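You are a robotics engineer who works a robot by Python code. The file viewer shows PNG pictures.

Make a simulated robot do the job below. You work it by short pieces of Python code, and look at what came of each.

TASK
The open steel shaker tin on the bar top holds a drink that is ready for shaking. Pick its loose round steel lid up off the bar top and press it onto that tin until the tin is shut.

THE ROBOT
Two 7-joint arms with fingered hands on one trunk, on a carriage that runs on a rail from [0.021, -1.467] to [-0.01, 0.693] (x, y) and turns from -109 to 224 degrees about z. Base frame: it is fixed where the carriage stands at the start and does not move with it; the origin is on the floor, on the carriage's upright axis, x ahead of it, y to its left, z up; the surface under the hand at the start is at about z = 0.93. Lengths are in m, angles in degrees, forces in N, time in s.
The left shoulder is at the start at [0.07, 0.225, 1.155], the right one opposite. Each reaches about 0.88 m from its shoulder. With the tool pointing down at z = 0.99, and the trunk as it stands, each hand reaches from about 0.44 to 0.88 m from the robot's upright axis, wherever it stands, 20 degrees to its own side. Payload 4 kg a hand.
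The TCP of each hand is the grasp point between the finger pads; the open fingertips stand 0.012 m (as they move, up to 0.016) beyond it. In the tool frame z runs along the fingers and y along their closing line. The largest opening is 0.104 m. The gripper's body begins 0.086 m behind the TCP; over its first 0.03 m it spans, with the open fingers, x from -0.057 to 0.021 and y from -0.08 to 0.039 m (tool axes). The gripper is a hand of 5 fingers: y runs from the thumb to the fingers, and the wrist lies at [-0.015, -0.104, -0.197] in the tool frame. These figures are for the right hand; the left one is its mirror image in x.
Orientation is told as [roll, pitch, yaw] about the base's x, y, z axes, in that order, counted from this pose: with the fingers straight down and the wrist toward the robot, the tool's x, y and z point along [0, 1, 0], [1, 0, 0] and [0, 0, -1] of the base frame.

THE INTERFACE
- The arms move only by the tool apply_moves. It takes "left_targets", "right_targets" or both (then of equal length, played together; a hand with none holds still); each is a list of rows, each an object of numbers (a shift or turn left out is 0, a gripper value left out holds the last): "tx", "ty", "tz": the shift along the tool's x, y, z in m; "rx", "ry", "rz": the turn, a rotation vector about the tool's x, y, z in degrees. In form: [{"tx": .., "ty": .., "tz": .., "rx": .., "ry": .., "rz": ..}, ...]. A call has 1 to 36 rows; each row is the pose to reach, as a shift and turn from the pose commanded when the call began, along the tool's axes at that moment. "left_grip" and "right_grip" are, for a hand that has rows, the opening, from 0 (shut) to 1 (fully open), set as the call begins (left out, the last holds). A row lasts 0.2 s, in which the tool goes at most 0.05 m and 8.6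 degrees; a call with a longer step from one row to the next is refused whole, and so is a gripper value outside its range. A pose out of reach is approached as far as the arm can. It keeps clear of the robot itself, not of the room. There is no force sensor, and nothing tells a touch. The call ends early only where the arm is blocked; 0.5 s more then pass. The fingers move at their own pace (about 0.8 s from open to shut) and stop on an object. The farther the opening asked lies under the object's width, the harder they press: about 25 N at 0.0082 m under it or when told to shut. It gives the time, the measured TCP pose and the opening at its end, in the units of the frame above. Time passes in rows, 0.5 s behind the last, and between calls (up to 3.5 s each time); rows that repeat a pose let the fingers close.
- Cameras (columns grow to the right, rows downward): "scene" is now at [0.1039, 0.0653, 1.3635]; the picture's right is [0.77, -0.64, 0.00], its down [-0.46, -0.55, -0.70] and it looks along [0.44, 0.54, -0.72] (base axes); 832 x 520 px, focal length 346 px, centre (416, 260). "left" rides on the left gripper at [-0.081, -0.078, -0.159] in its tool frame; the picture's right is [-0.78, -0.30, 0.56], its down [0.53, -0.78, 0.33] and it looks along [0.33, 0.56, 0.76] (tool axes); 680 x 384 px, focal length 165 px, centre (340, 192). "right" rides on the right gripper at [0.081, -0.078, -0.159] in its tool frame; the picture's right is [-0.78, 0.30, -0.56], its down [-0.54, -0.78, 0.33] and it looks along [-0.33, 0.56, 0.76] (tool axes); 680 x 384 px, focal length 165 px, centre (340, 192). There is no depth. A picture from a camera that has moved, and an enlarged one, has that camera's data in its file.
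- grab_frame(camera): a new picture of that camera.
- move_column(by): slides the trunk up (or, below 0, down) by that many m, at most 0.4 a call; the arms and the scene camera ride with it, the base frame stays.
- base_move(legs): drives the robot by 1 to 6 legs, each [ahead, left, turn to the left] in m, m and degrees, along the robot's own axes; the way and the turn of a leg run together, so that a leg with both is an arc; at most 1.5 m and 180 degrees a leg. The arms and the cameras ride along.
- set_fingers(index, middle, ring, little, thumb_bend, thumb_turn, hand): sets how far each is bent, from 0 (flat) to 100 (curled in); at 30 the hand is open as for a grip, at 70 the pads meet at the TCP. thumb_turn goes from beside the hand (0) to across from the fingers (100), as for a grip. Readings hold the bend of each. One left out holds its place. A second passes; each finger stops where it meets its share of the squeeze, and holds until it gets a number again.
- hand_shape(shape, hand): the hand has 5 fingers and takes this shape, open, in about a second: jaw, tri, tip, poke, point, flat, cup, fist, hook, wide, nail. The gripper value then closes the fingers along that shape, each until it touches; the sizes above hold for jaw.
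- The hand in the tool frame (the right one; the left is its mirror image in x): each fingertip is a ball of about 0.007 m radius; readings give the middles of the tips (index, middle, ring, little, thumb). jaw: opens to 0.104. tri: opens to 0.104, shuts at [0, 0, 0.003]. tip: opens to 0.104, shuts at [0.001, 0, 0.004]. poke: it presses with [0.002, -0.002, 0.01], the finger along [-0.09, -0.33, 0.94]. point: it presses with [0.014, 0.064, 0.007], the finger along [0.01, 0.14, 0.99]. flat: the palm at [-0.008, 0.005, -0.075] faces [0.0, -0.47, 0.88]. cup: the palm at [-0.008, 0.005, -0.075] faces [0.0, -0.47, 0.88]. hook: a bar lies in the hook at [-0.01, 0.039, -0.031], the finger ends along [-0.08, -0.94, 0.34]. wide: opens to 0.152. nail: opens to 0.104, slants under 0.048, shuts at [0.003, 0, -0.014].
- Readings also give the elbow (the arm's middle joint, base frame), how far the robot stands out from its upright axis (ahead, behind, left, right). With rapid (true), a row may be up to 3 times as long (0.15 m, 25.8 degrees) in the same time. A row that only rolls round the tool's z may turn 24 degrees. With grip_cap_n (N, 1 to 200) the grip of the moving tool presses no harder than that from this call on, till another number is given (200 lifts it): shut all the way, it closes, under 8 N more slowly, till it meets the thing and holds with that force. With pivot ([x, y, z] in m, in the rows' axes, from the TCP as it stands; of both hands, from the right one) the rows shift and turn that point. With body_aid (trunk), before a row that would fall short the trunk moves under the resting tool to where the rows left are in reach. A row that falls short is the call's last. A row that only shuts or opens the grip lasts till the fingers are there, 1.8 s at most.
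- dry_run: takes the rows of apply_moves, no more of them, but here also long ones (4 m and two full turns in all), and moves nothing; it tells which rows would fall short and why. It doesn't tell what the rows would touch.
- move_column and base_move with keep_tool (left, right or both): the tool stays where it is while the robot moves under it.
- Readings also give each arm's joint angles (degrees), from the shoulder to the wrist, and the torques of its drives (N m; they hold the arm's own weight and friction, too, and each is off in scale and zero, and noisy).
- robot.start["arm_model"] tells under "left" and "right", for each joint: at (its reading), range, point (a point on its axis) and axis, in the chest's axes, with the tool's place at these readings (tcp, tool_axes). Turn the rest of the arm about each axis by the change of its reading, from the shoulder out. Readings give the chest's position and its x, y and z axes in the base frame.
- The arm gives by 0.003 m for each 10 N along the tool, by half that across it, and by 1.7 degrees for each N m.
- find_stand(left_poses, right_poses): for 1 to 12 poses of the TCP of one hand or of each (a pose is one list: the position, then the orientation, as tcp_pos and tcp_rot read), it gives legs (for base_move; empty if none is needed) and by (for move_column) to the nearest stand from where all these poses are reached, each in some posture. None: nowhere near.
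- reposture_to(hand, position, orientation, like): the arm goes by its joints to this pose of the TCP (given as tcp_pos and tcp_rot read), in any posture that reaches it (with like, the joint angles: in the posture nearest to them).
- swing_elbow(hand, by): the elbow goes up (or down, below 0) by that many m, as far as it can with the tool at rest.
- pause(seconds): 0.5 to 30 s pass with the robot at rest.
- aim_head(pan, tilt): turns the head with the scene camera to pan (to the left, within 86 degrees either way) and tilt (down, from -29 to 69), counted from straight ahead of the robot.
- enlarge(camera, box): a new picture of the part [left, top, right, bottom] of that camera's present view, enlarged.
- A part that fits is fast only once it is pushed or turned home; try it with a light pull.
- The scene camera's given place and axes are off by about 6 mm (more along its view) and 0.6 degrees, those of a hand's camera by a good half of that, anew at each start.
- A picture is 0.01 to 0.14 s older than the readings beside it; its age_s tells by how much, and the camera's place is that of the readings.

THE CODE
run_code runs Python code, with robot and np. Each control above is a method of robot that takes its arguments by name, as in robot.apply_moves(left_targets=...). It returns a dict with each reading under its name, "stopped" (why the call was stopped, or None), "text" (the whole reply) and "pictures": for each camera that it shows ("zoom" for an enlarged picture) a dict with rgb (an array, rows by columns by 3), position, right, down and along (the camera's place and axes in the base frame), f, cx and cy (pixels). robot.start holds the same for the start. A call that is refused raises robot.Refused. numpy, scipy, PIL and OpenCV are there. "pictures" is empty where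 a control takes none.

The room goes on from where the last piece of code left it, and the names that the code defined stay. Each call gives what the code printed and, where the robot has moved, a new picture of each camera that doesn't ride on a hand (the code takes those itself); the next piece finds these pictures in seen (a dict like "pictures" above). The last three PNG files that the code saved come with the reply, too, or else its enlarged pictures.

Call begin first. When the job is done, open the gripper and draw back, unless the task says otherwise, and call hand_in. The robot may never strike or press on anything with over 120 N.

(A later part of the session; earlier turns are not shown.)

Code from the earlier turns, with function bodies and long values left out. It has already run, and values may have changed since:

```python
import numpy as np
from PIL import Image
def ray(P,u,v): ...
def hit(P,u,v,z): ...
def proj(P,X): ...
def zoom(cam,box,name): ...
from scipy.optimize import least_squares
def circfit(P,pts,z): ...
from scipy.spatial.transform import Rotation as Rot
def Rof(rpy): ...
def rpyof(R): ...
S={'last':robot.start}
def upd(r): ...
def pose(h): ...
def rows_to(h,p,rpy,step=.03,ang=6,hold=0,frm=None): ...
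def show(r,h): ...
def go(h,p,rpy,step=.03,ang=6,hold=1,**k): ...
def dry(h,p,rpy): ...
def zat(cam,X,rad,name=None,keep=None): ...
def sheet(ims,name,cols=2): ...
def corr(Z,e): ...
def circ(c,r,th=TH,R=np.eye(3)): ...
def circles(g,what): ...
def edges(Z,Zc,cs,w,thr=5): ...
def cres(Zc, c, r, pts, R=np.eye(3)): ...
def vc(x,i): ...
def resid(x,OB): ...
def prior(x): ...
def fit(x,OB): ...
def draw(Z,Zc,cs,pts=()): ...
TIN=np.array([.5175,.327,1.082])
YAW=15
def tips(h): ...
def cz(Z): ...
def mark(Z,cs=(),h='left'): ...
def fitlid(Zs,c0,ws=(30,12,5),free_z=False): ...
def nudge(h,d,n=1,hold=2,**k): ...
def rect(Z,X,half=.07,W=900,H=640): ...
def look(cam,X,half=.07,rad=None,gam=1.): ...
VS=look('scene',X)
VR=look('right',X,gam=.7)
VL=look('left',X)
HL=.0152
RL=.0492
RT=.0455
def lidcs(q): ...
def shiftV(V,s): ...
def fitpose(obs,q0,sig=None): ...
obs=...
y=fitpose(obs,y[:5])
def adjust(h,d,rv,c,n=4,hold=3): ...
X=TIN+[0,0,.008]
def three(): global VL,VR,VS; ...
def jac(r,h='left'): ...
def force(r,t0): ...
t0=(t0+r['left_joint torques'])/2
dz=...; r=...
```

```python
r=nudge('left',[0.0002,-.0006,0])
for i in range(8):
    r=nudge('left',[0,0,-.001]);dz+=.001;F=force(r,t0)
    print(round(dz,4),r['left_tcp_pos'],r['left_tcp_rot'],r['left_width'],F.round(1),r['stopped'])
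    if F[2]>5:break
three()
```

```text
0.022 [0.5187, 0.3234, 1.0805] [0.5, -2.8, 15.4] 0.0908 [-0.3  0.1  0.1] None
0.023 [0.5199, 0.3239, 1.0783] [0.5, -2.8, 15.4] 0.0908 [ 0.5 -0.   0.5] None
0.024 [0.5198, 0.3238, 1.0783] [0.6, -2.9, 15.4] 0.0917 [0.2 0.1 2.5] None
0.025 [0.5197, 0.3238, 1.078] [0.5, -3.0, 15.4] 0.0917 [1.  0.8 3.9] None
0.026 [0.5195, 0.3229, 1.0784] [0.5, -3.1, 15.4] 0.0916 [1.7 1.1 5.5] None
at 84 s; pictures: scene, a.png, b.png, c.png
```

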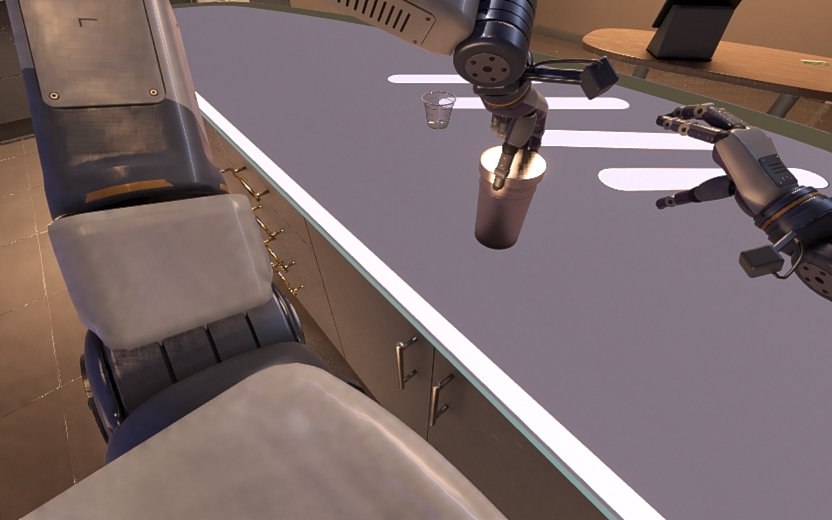

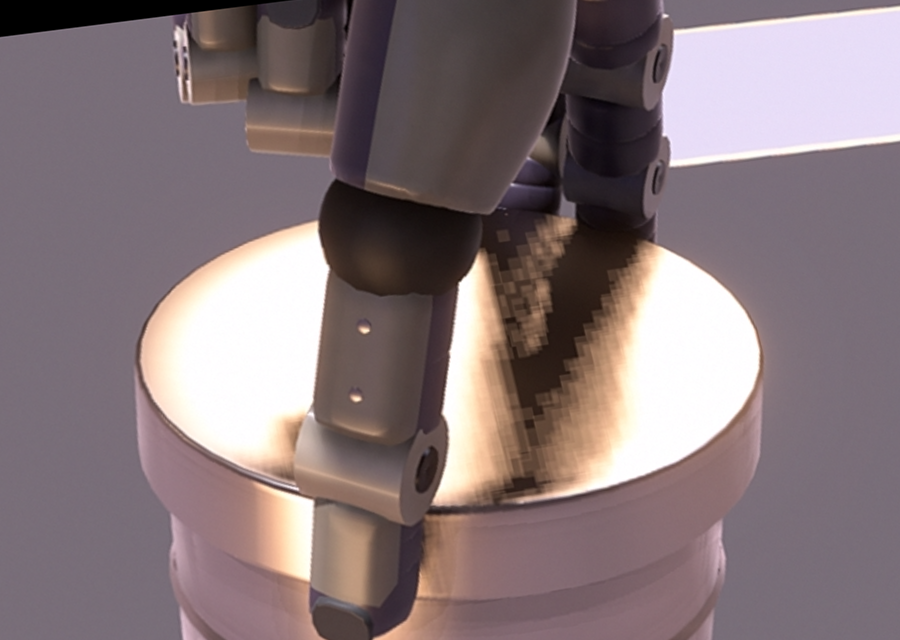

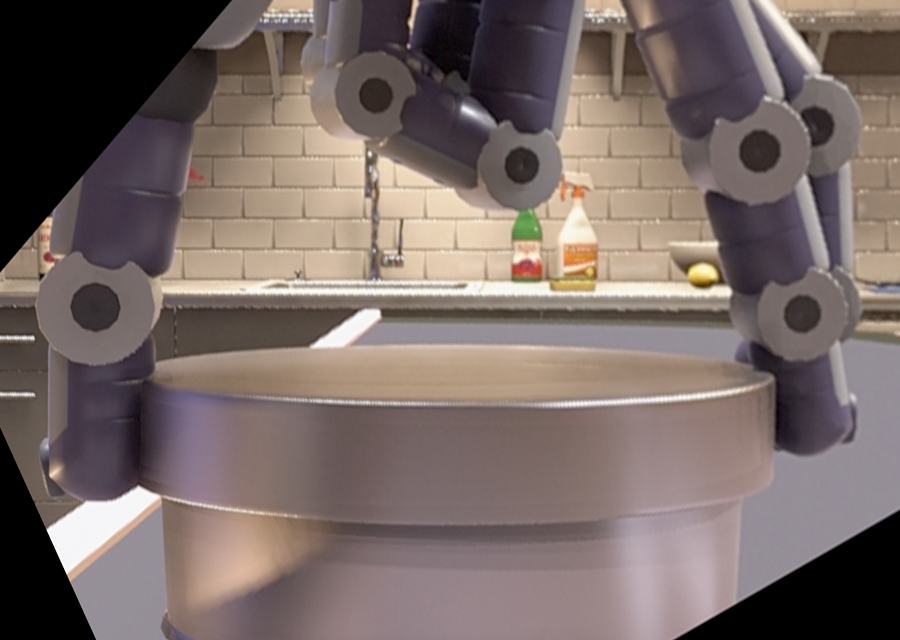

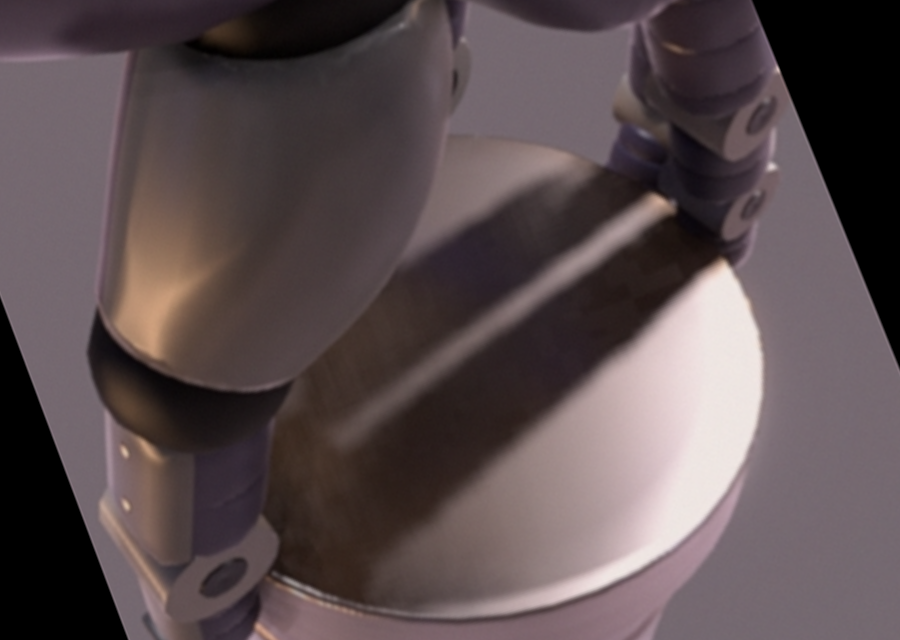

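```python
r=nudge('left',[-.0004,0,.0025]);print(force(r,t0).round(1))
r=upd(robot.apply_moves(left_targets=[{}]*5,left_grip=1.));print(r['left_width'],r['left_fingertips'],force(r,t0).round(1))
r=nudge('left',[0,0,.02],n=6,hold=0)
r=go('left',[.5175,.327,1.14],[0,0,YAW],step=.012,hold=1)
three();V0S,V0R=VS,VR
r=upd(robot.hand_shape(shape='poke',hand='left'));show(r,'left');print(r['left_fingertips'],r['left_bend'])
V=look('right',TIN+[0,0,.06],half=.11,gam=.7);Image.fromarray(V['rgb']).save('c.png')
```

```text
[0.5 0.6 3.7]
0.1009 [[-0.009, 0.0584, 0.003], [0.0088, 0.059, 0.0035], [0.0255, -0.0071, -0.0564], [0.0371, -0.0083, -0.0617], [0.0, -0.06, 0.0016]] [ 0.1 -0.1  0.6]
left [0.5182, 0.3262, 1.1392] [0.2, -0.2, 14.8] w 0.1009 j [-11.0, 134.2, 20.6, 113.0, 99.9, -55.1, 59.3] el [0.1358, 0.4642, 1.3894] chest [-0.0003, -0.0001, 1.1555] stop None
left [0.5181, 0.3265, 1.1391] [0.2, -0.2, 14.9] w 0.0001 j [-11.0, 134.1, 20.5, 113.1, 99.8, -55.1, 59.4] el [0.1346, 0.4631, 1.3877] chest [-0.0003, -0.0001, 1.1555] stop None
[[-0.0027, 0.0045, 0.0046], [0.0089, -0.0027, -0.0425], [0.0246, -0.0073, -0.0517], [0.0383, -0.009, -0.056], [-0.0123, 0.0003, -0.0377]] [69.0, 90.0, 93.0, 92.0, 100.0, 91.0]
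at 91 s; pictures: scene, a.png, b.png, c.png
```

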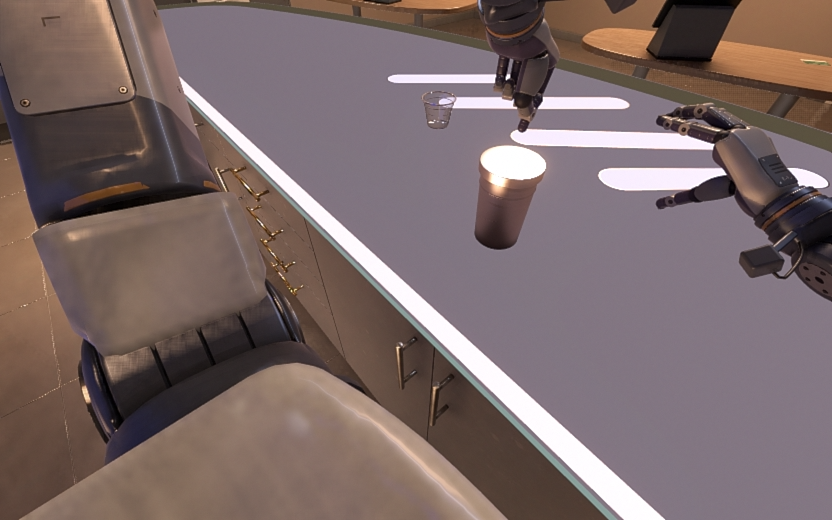

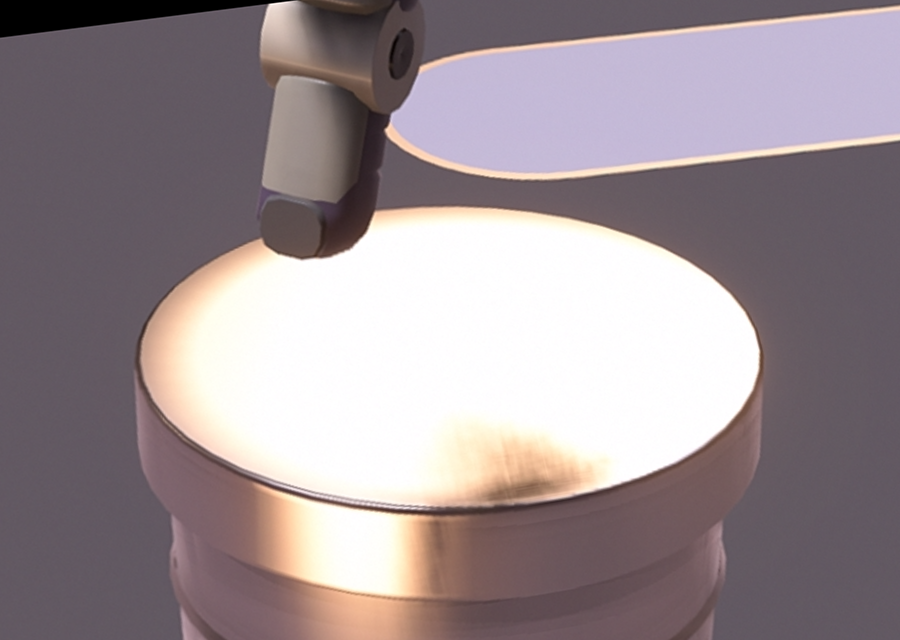

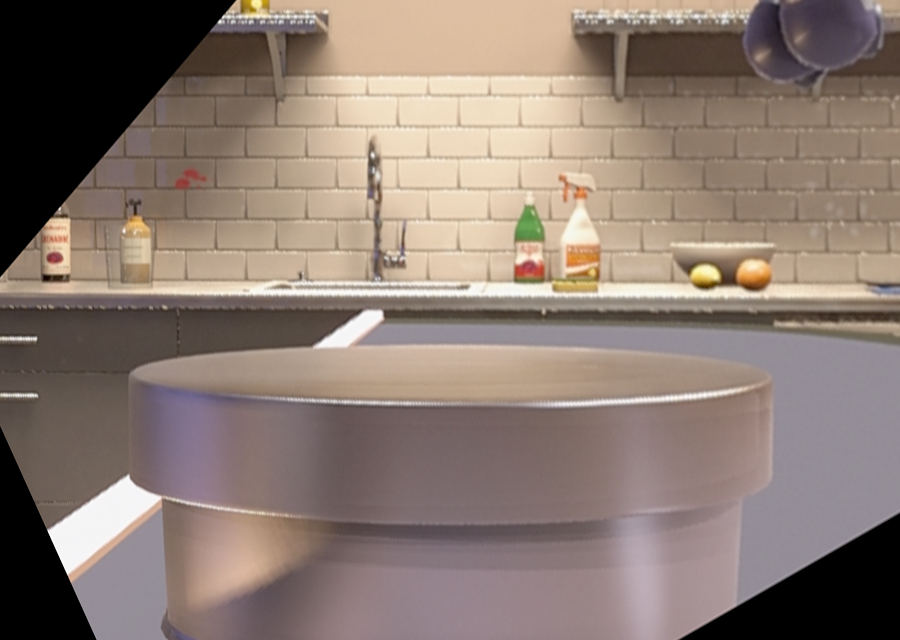

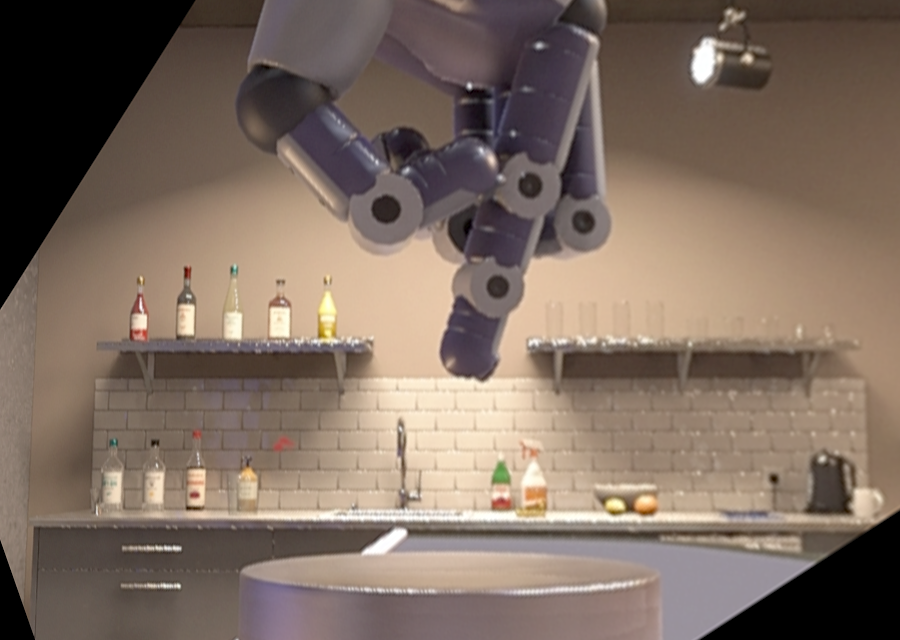

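```python
ORI=[0,-6,YAW];Rp=Rof(ORI);tip=np.array(S['last']['left_fingertips'][0])
pt=np.array([TIN[0],TIN[1],1.0855+.007+.008])-Rp@tip
r=go('left',pt,ORI,step=.008,hold=3);t0=np.array(r['left_joint torques'])
e=TIN[:2]-tips('left')[0,:2];print(e)
r=nudge('left',[*e*.7,-.003]);t0=(t0+r['left_joint torques'])/2
dz=0
for i in range(14):
    r=nudge('left',[0,0,-.002]);dz+=.002;F=force(r,t0)
    print(round(dz,4),r['left_tcp_pos'],r['left_tcp_rot'],tips('left')[0].round(4),r['left_bend'][0],F.round(1),r['stopped'])
    if F[2]>18 or r['stopped']:break
VS=look('scene',X);VR=look('right',X,gam=.7)
Image.fromarray(VS['rgb']).save('a.png');Image.fromarray(VR['rgb']).save('b.png')
```

```text
left [0.5105, 0.3266, 1.105] [-0.4, -5.6, 15.1] w 0.0001 j [-9.2, 131.9, 15.4, 121.9, 85.2, -49.5, 72.1] el [0.1282, 0.4741, 1.3802] chest [-0.0002, -0.0001, 1.1555] stop None
[0.00537659 0.00174659]
0.002 [0.5153, 0.3291, 1.0999] [-0.1, -5.9, 15.0] [0.5169 0.3278 1.0967] 71.0 [-2.4 -0.1  1.9] None
0.004 [0.5157, 0.3286, 1.0989] [-0.1, -5.9, 15.0] [0.5173 0.3273 1.0957] 71.0 [-1.5 -0.   1.2] None
0.006 [0.5153, 0.3304, 1.0969] [-0.1, -5.9, 15.0] [0.5169 0.3291 1.0937] 71.0 [-1.3  0.   1.3] None
0.008 [0.5148, 0.3294, 1.0942] [-0.1, -5.9, 15.0] [0.5164 0.3281 1.091 ] 71.0 [-1.2 -0.2  0.4] None
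0.01 [0.5148, 0.3288, 1.0924] [-0.1, -6.0, 15.0] [0.5162 0.3259 1.0893] 71.0 [-1.5  0.2  3.6] None
0.012 [0.5147, 0.3284, 1.0928] [-0.2, -6.3, 14.9] [0.5157 0.3271 1.0896] 71.0 [-1.2  0.1  7.8] None
0.014 [0.515, 0.3285, 1.0926] [-0.2, -6.6, 14.9] [0.516  0.3272 1.0894] 71.0 [-1.8  0.5 11. ] None
0.016 [0.5165, 0.329, 1.0929] [-0.3, -6.7, 15.0] [0.5176 0.3277 1.0897] 71.0 [-0.7  1.3 15.2] None
0.018 [0.5169, 0.3291, 1.0927] [-0.3, -6.8, 15.0] [0.5168 0.3266 1.09  ] 71.0 [-1.9  0.7 16.3] None
0.02 [0.516, 0.3286, 1.0925] [-0.3, -6.9, 14.9] [0.5172 0.3264 1.0901] 71.0 [-3.6  1.  19.4] None
at 102 s; pictures: scene, a.png, b.png
```

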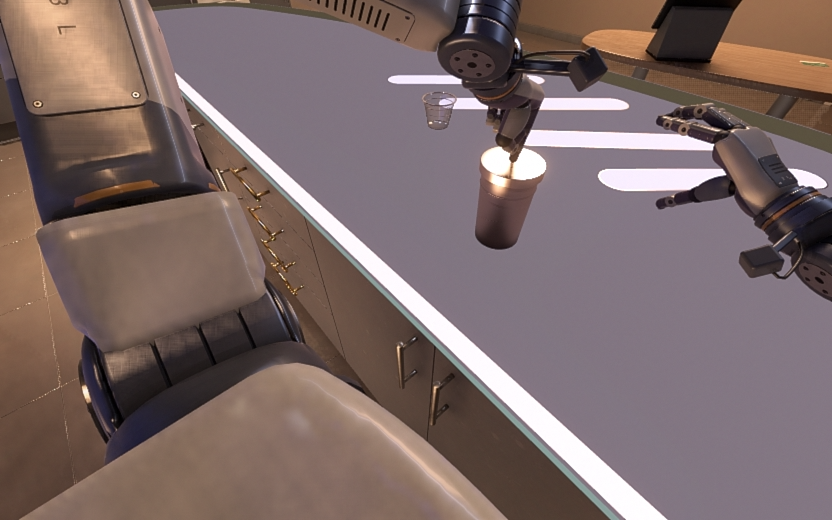

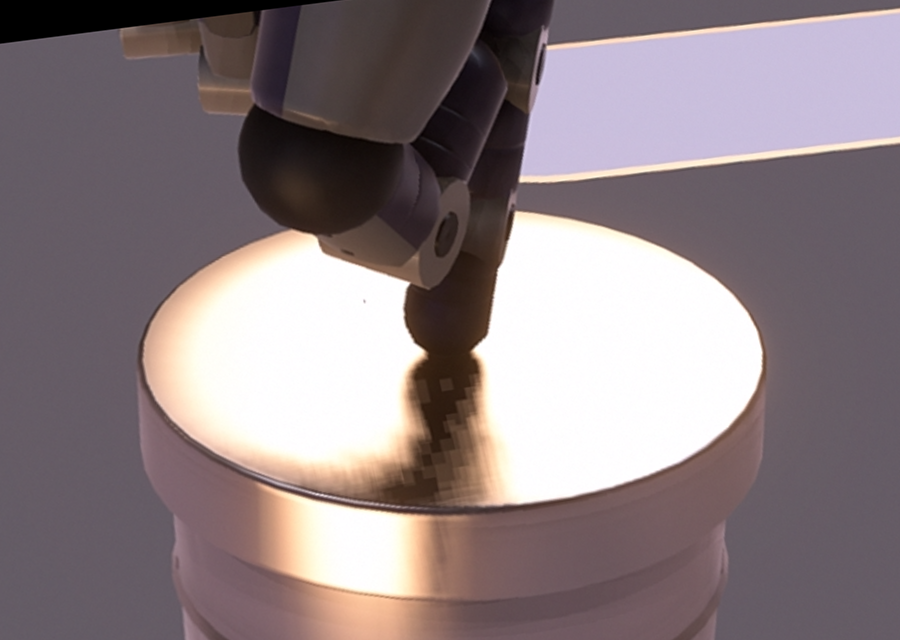

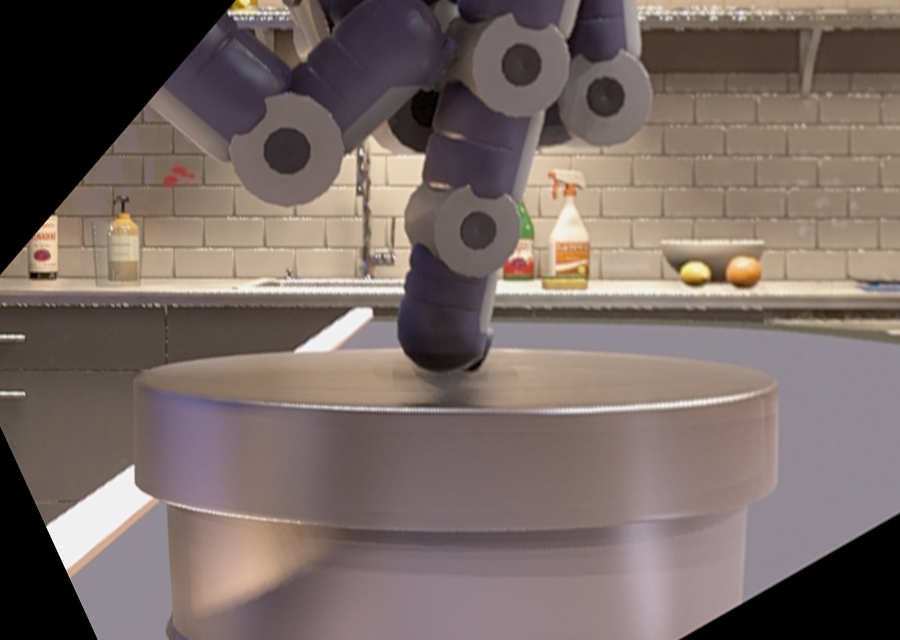

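```python
for i in range(9):
    lat=np.clip((F[:2]-[-1,0])*.00025,-.0007,.0007)
    r=nudge('left',[*lat,-.002]);dz+=.002;F=force(r,t0)
    print(round(dz,4),r['left_tcp_pos'],r['left_tcp_rot'],tips('left')[0].round(4),r['left_bend'][0],F.round(1),r['left_joint torques'][3:],r['stopped'])
    if F[2]>40 or r['stopped'] or np.linalg.norm(tips('left')[0,:2]-TIN[:2])>.006:break
VS=look('scene',X);VR=look('right',X,gam=.7)
Image.fromarray(VS['rgb']).save('a.png');Image.fromarray(VR['rgb']).save('b.png')
```

```text
0.022 [0.5147, 0.3264, 1.0938] [-0.4, -7.3, 15.0] [0.5164 0.3244 1.09  ] 71.0 [-1.8  1.  23.7] [1.62, 1.3, -0.41, -0.35] None
0.024 [0.5147, 0.3289, 1.0933] [-0.6, -7.4, 14.9] [0.5157 0.3273 1.0903] 71.0 [-0.6  0.9 26.1] [2.94, 1.56, -0.64, -0.34] None
0.026 [0.5142, 0.3287, 1.0934] [-0.5, -7.6, 14.8] [0.516  0.3269 1.0906] 71.0 [-0.1 -0.3 27.9] [2.86, 1.72, -1.01, -0.4] None
0.028 [0.5142, 0.3286, 1.0934] [-0.5, -7.7, 14.9] [0.516  0.3268 1.0906] 71.0 [-1.1  1.5 32.4] [4.27, 2.18, -0.72, -0.34] None
0.03 [0.5146, 0.3289, 1.0929] [-0.6, -7.8, 14.8] [0.5158 0.327  1.0901] 71.0 [ 0.2  0.3 33.5] [4.61, 2.29, -1.14, -0.44] None
0.032 [0.5153, 0.328, 1.0914] [-0.6, -8.0, 14.8] [0.5165 0.3261 1.0886] 71.0 [-1.1  0.1 38.5] [5.54, 2.55, -1.23, -0.5] None
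0.034 [0.5152, 0.3278, 1.0914] [-0.7, -8.2, 14.9] [0.5164 0.3259 1.0886] 71.0 [ 0.4  2.  41.7] [7.58, 3.13, -1.09, -0.57] None
at 108 s; pictures: scene, a.png, b.png
```

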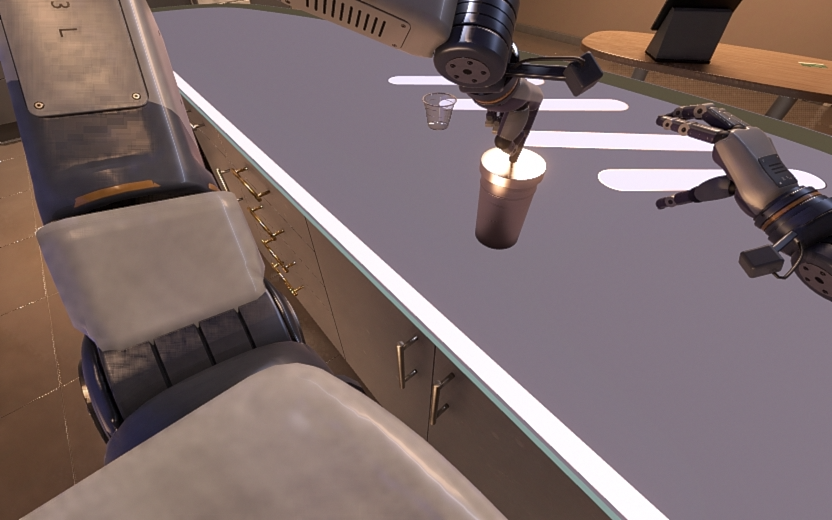

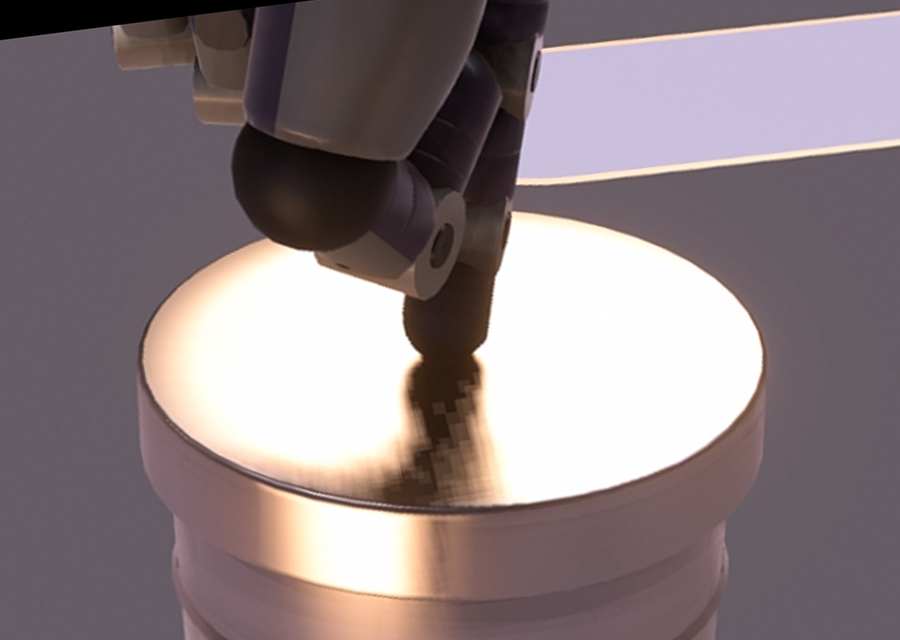

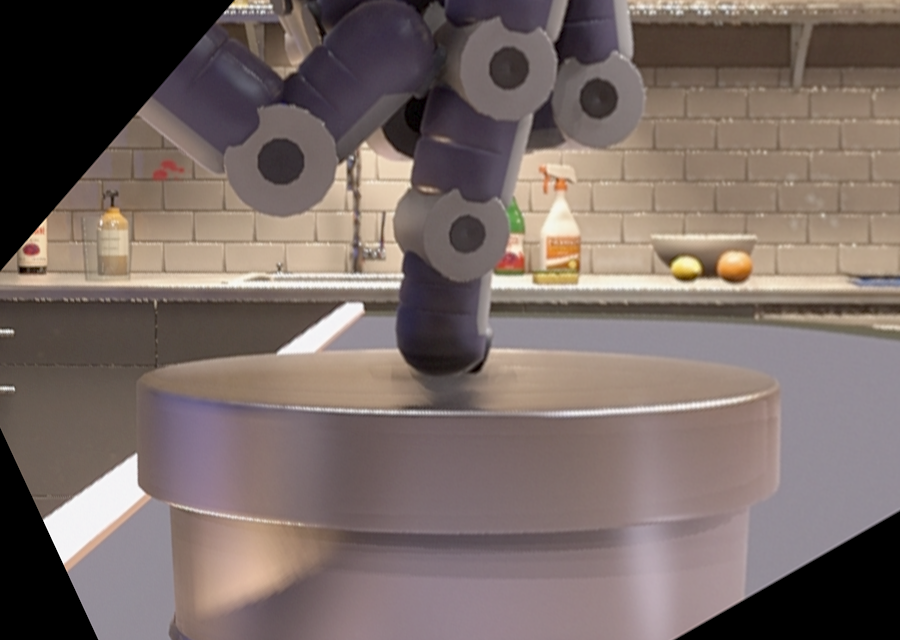

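```python
for i in range(5):
    lat=np.clip((F[:2]-[-1,0])*.00025,-.0007,.0007)
    r=nudge('left',[*lat,-.002]);dz+=.002;F=force(r,t0)
    print(round(dz,4),r['left_tcp_pos'],r['left_tcp_rot'],tips('left')[0].round(4),r['left_bend'][0],F.round(1),r['left_joint torques'][3:],r['stopped'])
    if F[2]>53 or r['stopped'] or np.linalg.norm(tips('left')[0,:2]-TIN[:2])>.006:break
upd(robot.pause(seconds=1))
VR=look('right',X,gam=.7);Image.fromarray(VR['rgb']).save('c.png')
for i in range(12):
    lat=np.clip((F[:2]-[-1,0])*.00025,-.0007,.0007)
    r=nudge('left',[*lat,.004],n=2,hold=0);dz-=.004;F=force(r,t0)
    print(round(dz,4),r['left_tcp_pos'],F.round(1))
    if dz<.005:break
r=nudge('left',[0,0,.045],n=4);show(r,'left')
VS=look('scene',X);VR=look('right',X,gam=.7)
Image.fromarray(VS['rgb']).save('a.png');Image.fromarray(VR['rgb']).save('b.png')
```

```text
0.036 [0.5153, 0.3279, 1.0914] [-0.7, -8.2, 14.9] [0.5165 0.326  1.0886] 71.0 [-0.6  1.3 43.2] [7.52, 3.08, -1.23, -0.57] None
0.038 [0.5148, 0.3277, 1.0914] [-0.8, -8.6, 14.8] [0.516  0.3258 1.0886] 71.0 [-2.1  1.1 48.4] [8.04, 3.38, -1.34, -0.64] None
0.04 [0.5152, 0.327, 1.0924] [-0.9, -8.7, 14.8] [0.5175 0.3256 1.0901] 70.0 [-4.6  0.4 52.5] [8.59, 3.36, -1.46, -0.59] None
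0.042 [0.5149, 0.3268, 1.0924] [-0.8, -8.9, 14.8] [0.5172 0.3254 1.0901] 70.0 [-2.7  0.9 53.5] [9.37, 3.77, -1.48, -0.66] None
0.038 [0.5113, 0.3268, 1.0929] [-2.5 -0.2 48.2]
0.034 [0.5115, 0.3269, 1.093] [-1.  -2.1 39.7]
0.03 [0.5109, 0.3267, 1.0932] [-1.9 -2.3 32.6]
0.026 [0.5111, 0.3267, 1.0933] [-2.8 -2.  27.4]
0.022 [0.5113, 0.3269, 1.0934] [-1.4 -1.9 19.8]
0.018 [0.5112, 0.3271, 1.0946] [-1.7 -2.6 13.8]
0.014 [0.5139, 0.3286, 1.093] [-1.1 -2.1  9.4]
0.01 [0.5143, 0.3286, 1.0932] [-2.1 -1.2  4.6]
0.006 [0.5139, 0.3292, 1.0958] [ 0.5 -0.1 -0.8]
0.002 [0.5131, 0.3282, 1.0994] [-0.2 -0.2 -0.1]
left [0.515, 0.3274, 1.1445] [-0.2, -6.1, 15.0] w 0.0001 j [-7.0, 132.8, 18.3, 118.0, 92.1, -52.8, 65.7] el [0.1195, 0.4693, 1.386] chest [0.0006, -0.0007, 1.1545] stop None
at 120 s; pictures: scene, c.png, a.png, b.png
```

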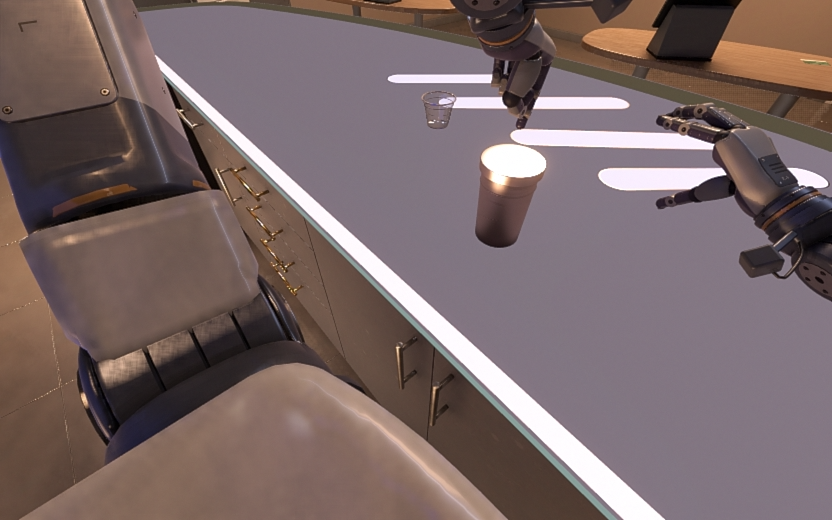

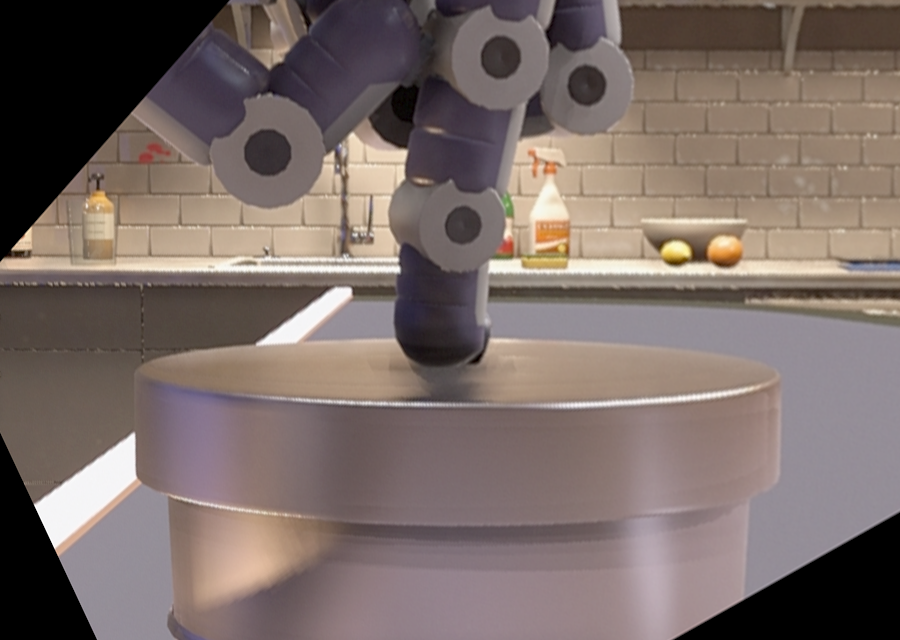

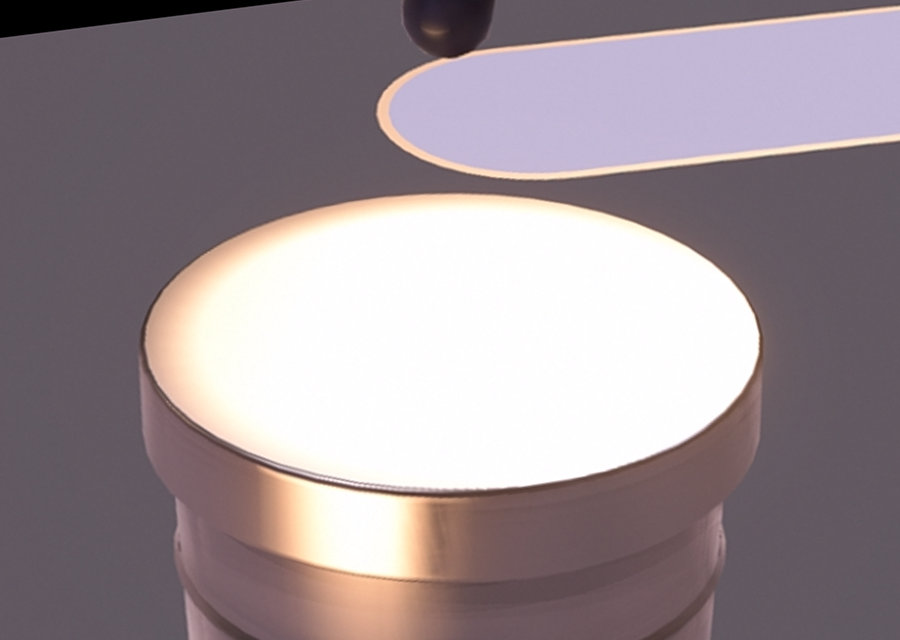

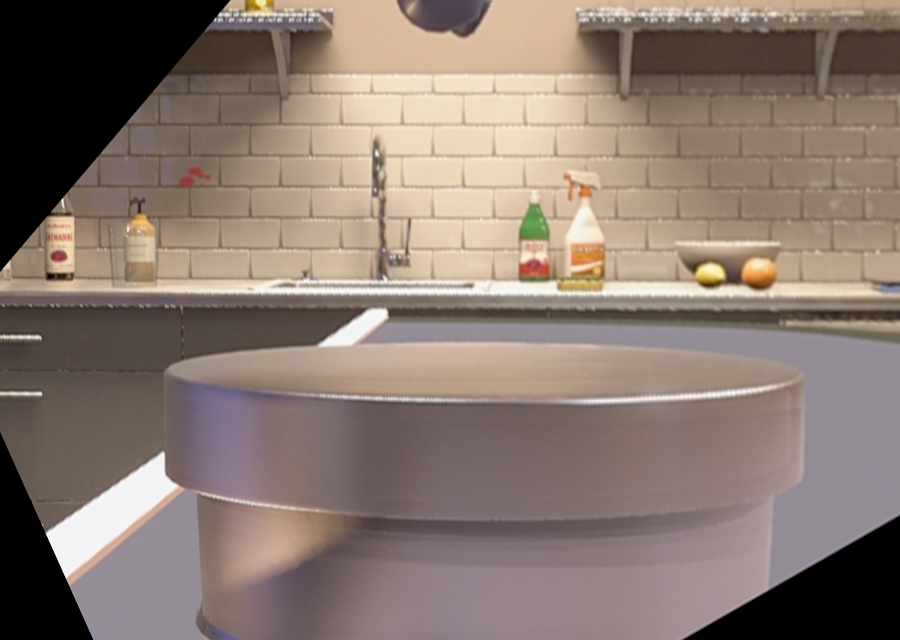

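```python
T2=np.array([.5225,.3297,1.082])
r=upd(robot.hand_shape(shape='tri',hand='left'))
r=upd(robot.apply_moves(left_targets=[{}]*4,left_grip=1.));print(r['left_fingertips'])
r=go('left',[.523,.329,1.125],[0,-.7,YAW],step=.01,hold=2)
r=nudge('left',[*(np.array([.5228,.329])-pose('left')[0][:2]),-.02],n=3);show(r,'left')
print(np.linalg.norm(tips('left')[[0,1,4],:2]-T2[:2],axis=1))
X=T2+[0,0,.008]
three()
```

```text
[[-0.0087, 0.0594, 0.0034], [0.0086, 0.0593, 0.004], [0.0247, -0.0064, -0.0556], [0.0364, -0.0073, -0.0613], [0.0001, -0.0596, 0.0022]]
left [0.5222, 0.3303, 1.1253] [0.0, -0.8, 14.9] w 0.1019 j [-12.3, 133.6, 19.8, 113.7, 97.0, -53.3, 61.1] el [0.1393, 0.4643, 1.3854] chest [0.0007, -0.0008, 1.1545] stop None
left [0.5212, 0.3286, 1.1059] [0.0, -0.8, 14.9] w 0.1019 j [-13.6, 133.3, 18.4, 115.8, 93.6, -51.2, 64.4] el [0.1449, 0.4698, 1.3828] chest [0.0005, -0.0007, 1.1545] stop None
[0.0586652  0.05834433 0.06110584]
at 124 s; pictures: scene, a.png, b.png, c.png
```

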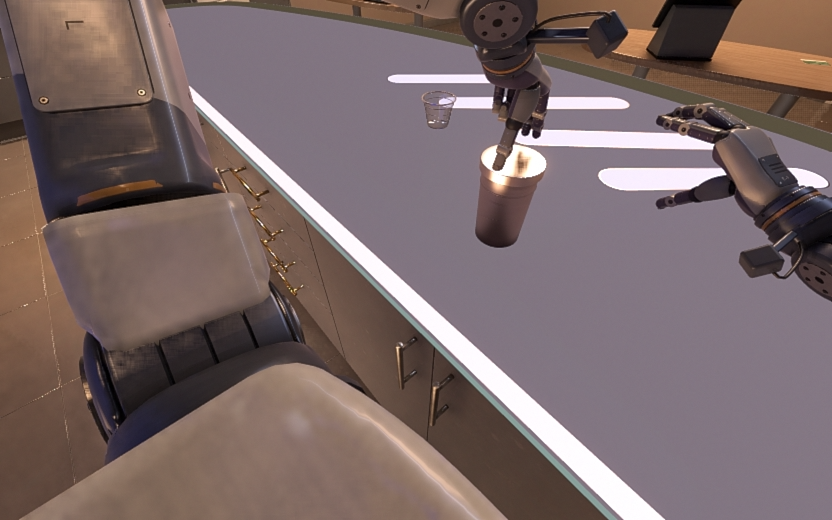

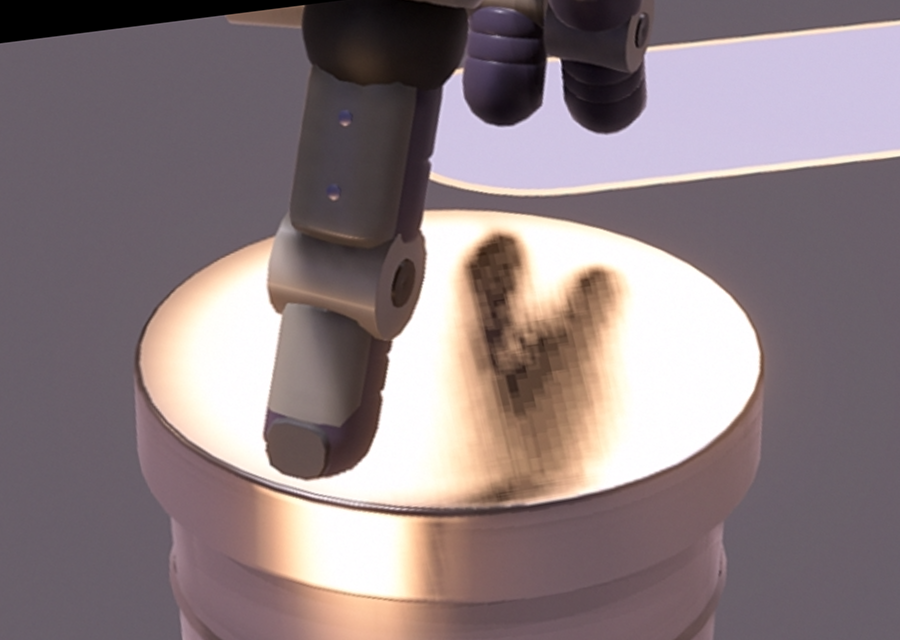

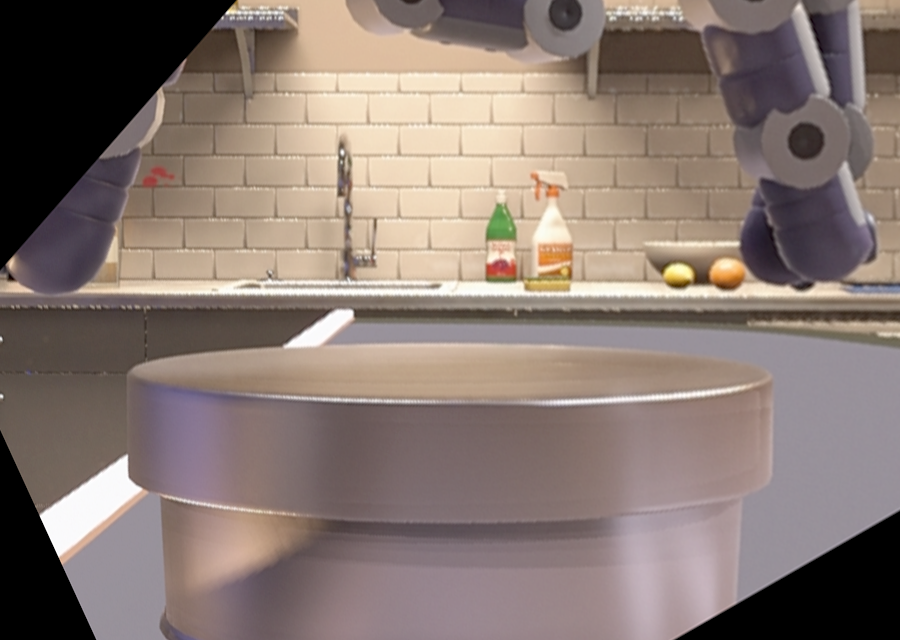

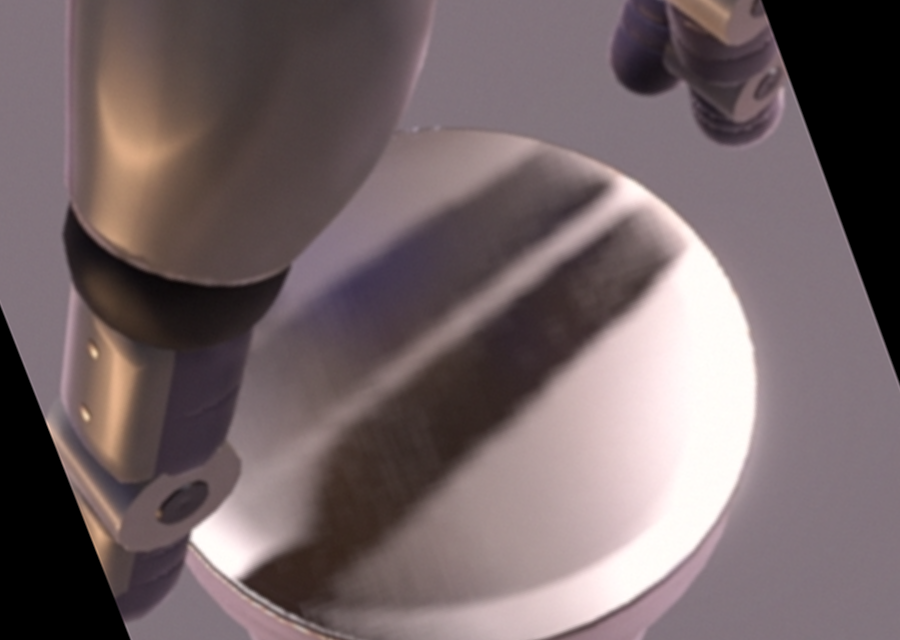

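```python
r=nudge('left',[.0013,.0003,0],hold=1)
r=nudge('left',[0,0,-.027],n=9,hold=3);show(r,'left');t0=np.array(r['left_joint torques'])
r=upd(robot.apply_moves(left_targets=[{}]*8,left_grip=0.6,grip_cap_n=12));show(r,'left');print(r['left_fingertips'],force(r,t0).round(1))
XM=T2-[0,0,.07]
W0=look('right',XM,half=.135,rad=.1,gam=.7);A0=look('right',X,gam=.7)
up=0
for i in range(3):
    r=nudge('left',[0,0,.002],n=2);up+=.002;print(up,r['left_tcp_pos'],r['left_width'],force(r,t0).round(1))
W1=look('right',XM,half=.135,rad=.1,gam=.7);A1=look('right',X,gam=.7)
sheet([W0['rgb'],W1['rgb'],A0['rgb'],A1['rgb']],'s.png')
```

```text
left [0.5231, 0.3297, 1.0792] [0.0, -0.8, 15.0] w 0.1035 j [-16.0, 133.0, 17.1, 117.5, 88.9, -48.7, 68.5] el [0.1521, 0.4692, 1.3783] chest [0.0005, -0.0007, 1.1545] stop None
left [0.5233, 0.3298, 1.0791] [0.0, -0.8, 15.0] w 0.0905 j [-16.0, 133.1, 17.0, 117.5, 88.8, -48.7, 68.6] el [0.1538, 0.4677, 1.3753] chest [0.0006, -0.0007, 1.1545] stop None
[[-0.0082, 0.0533, 0.004], [0.0086, 0.0532, 0.0043], [0.0247, -0.0056, -0.0656], [0.0373, -0.0053, -0.0709], [-0.0001, -0.0542, 0.0025]] [ 1.2  0.4 -0.3]
0.002 [0.5227, 0.33, 1.0789] 0.0904 [-0.2  0.1 -4. ]
0.004 [0.5237, 0.3296, 1.0804] 0.0904 [ 0.  -0.1 -3.5]
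0.006 [0.5242, 0.3286, 1.0834] 0.0904 [-0.1  0.4 -3.7]
at 132 s; pictures: scene, s.png
```

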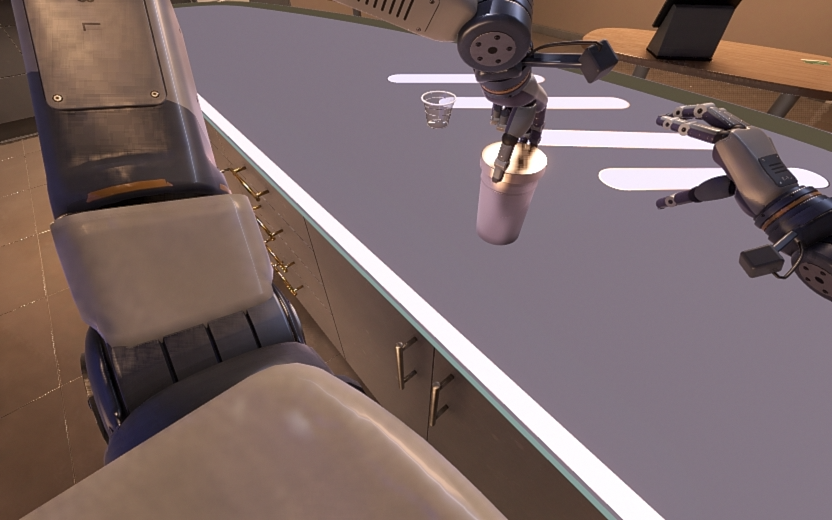

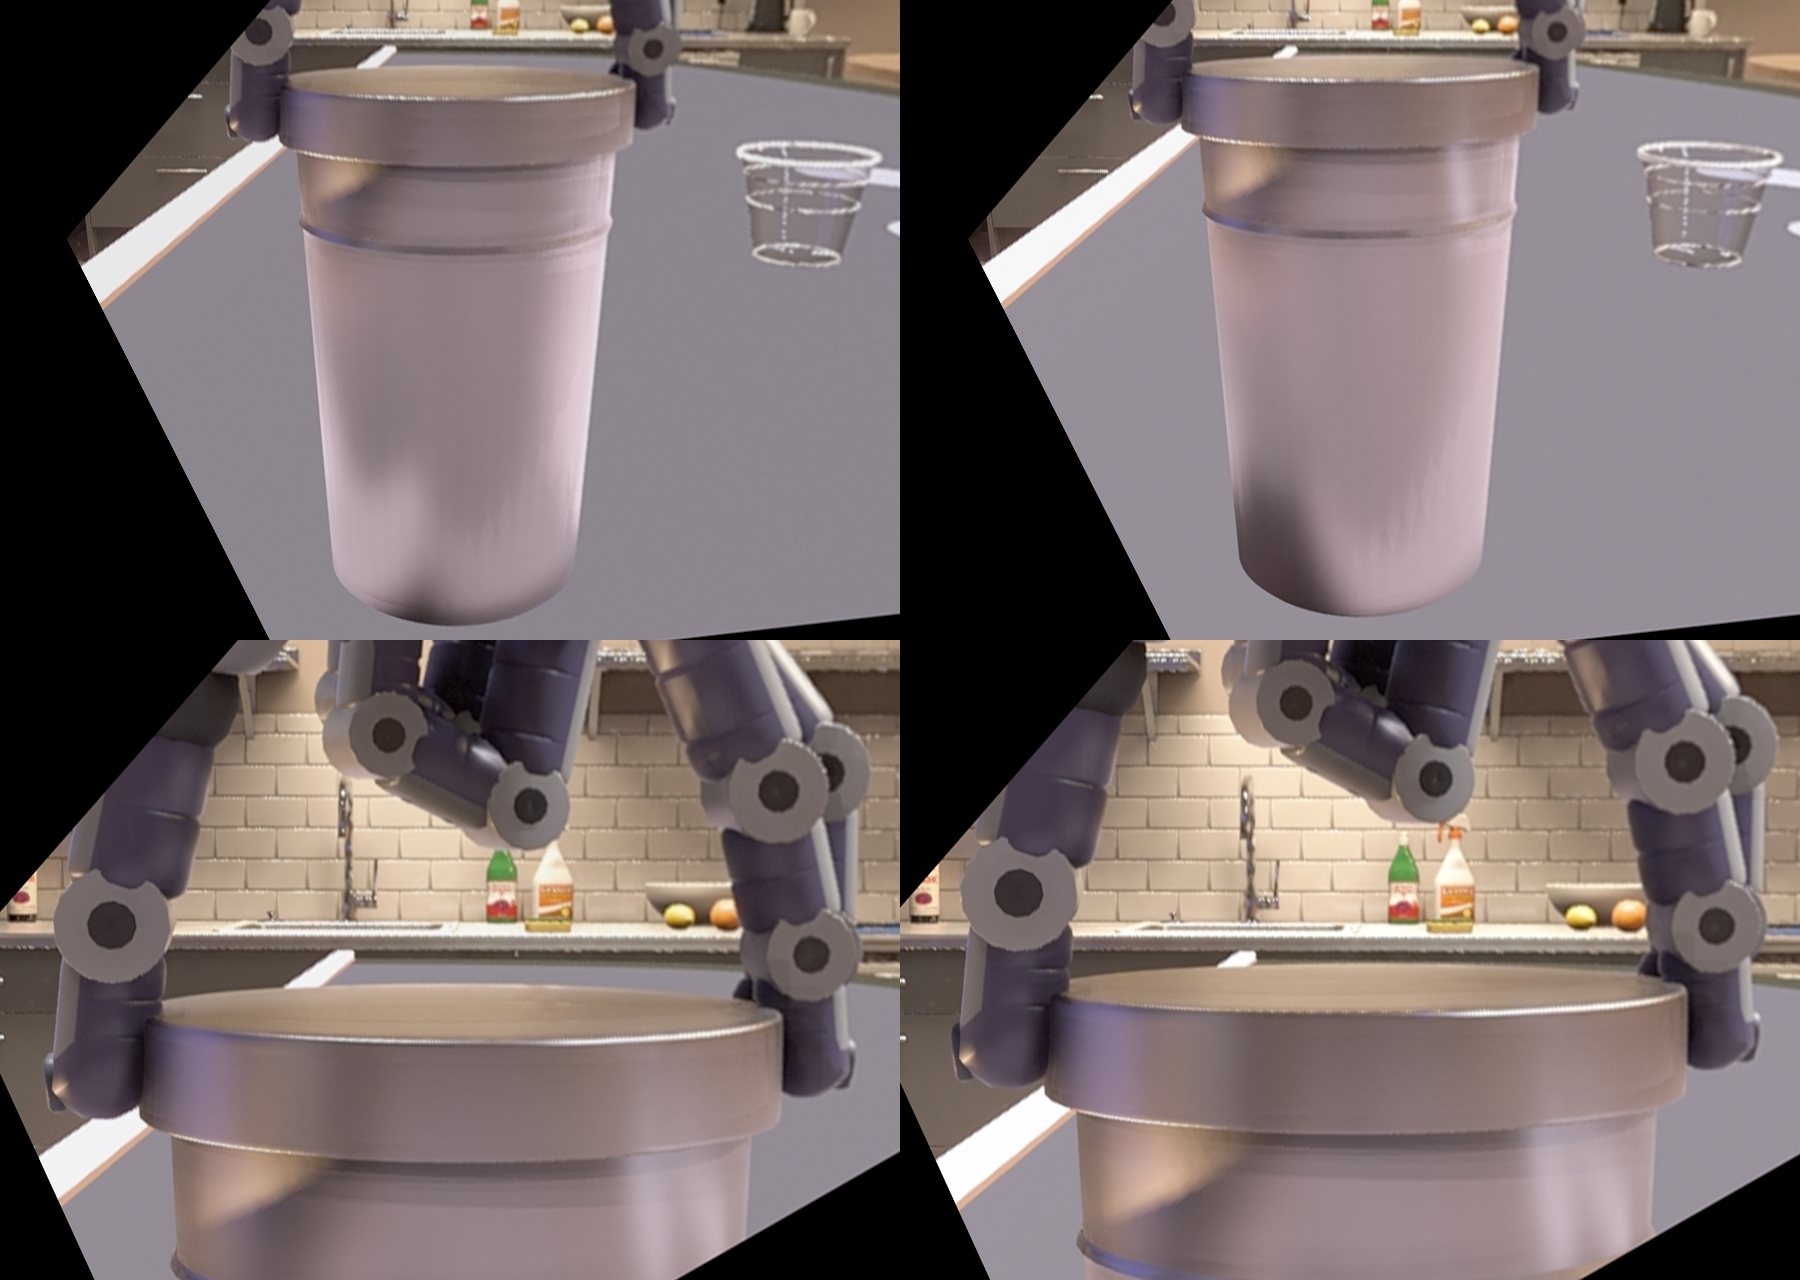

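```python
r=nudge('left',[0,0,-.0065],n=6,hold=3);print(r['left_tcp_pos'],force(r,t0).round(1))
r=upd(robot.apply_moves(left_targets=[{}]*6,left_grip=1.));print(r['left_width'],r['left_fingertips'],force(r,t0).round(1))
r=nudge('left',[0,0,.024],n=8,hold=0)
r=nudge('left',[0,0,.08],n=5,hold=0)
r=go('left',[.42,.46,1.26],[0,0,10],step=.02)
X=T2+[0,0,.008]
W=look('right',XM,half=.135,rad=.1,gam=.7);A=look('right',X,gam=.7)
Image.fromarray(W['rgb']).save('a.png');Image.fromarray(A['rgb']).save('b.png')
r=go('right',[.60,.04,1.21],[0,-50,55],step=.02,ang=5)
r=upd(robot.hand_shape(shape='jaw',hand='left'));print(r['left_width'],r['right_width'])
Z=zat('scene',XM,.11);Image.fromarray(draw(Z,cz(Z),[((T2[0],T2[1],.9356),.0387),((T2[0],T2[1],1.085),.0492)])).save('c.png')
```

```text
[0.5249, 0.3295, 1.0783] [1.9 0.3 0.8]
0.0977 [[-0.0089, 0.0596, 0.0024], [0.0089, 0.0597, 0.0043], [0.0252, -0.0068, -0.0564], [0.035, -0.0082, -0.0622], [0.0007, -0.0601, 0.0009]] [ 0.4  0.3 -0.6]
left [0.4209, 0.4615, 1.2605] [0.3, 0.0, 10.3] w 0.0998 j [16.8, 114.3, 17.8, 100.6, 105.7, -84.5, 25.8] el [0.049, 0.5312, 1.3023] chest [0.0002, -0.0, 1.1551] stop None
right [0.5981, 0.0401, 1.2087] [-0.2, -50.1, 55.0] w 0.1035 j [91.7, 38.6, -73.8, 104.8, -117.5, 22.8, -148.2] el [0.3503, -0.4235, 1.166] chest [0.0001, -0.0011, 1.151] stop None
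0.1009 0.1035
at 146 s; pictures: scene, a.png, b.png, c.png
```

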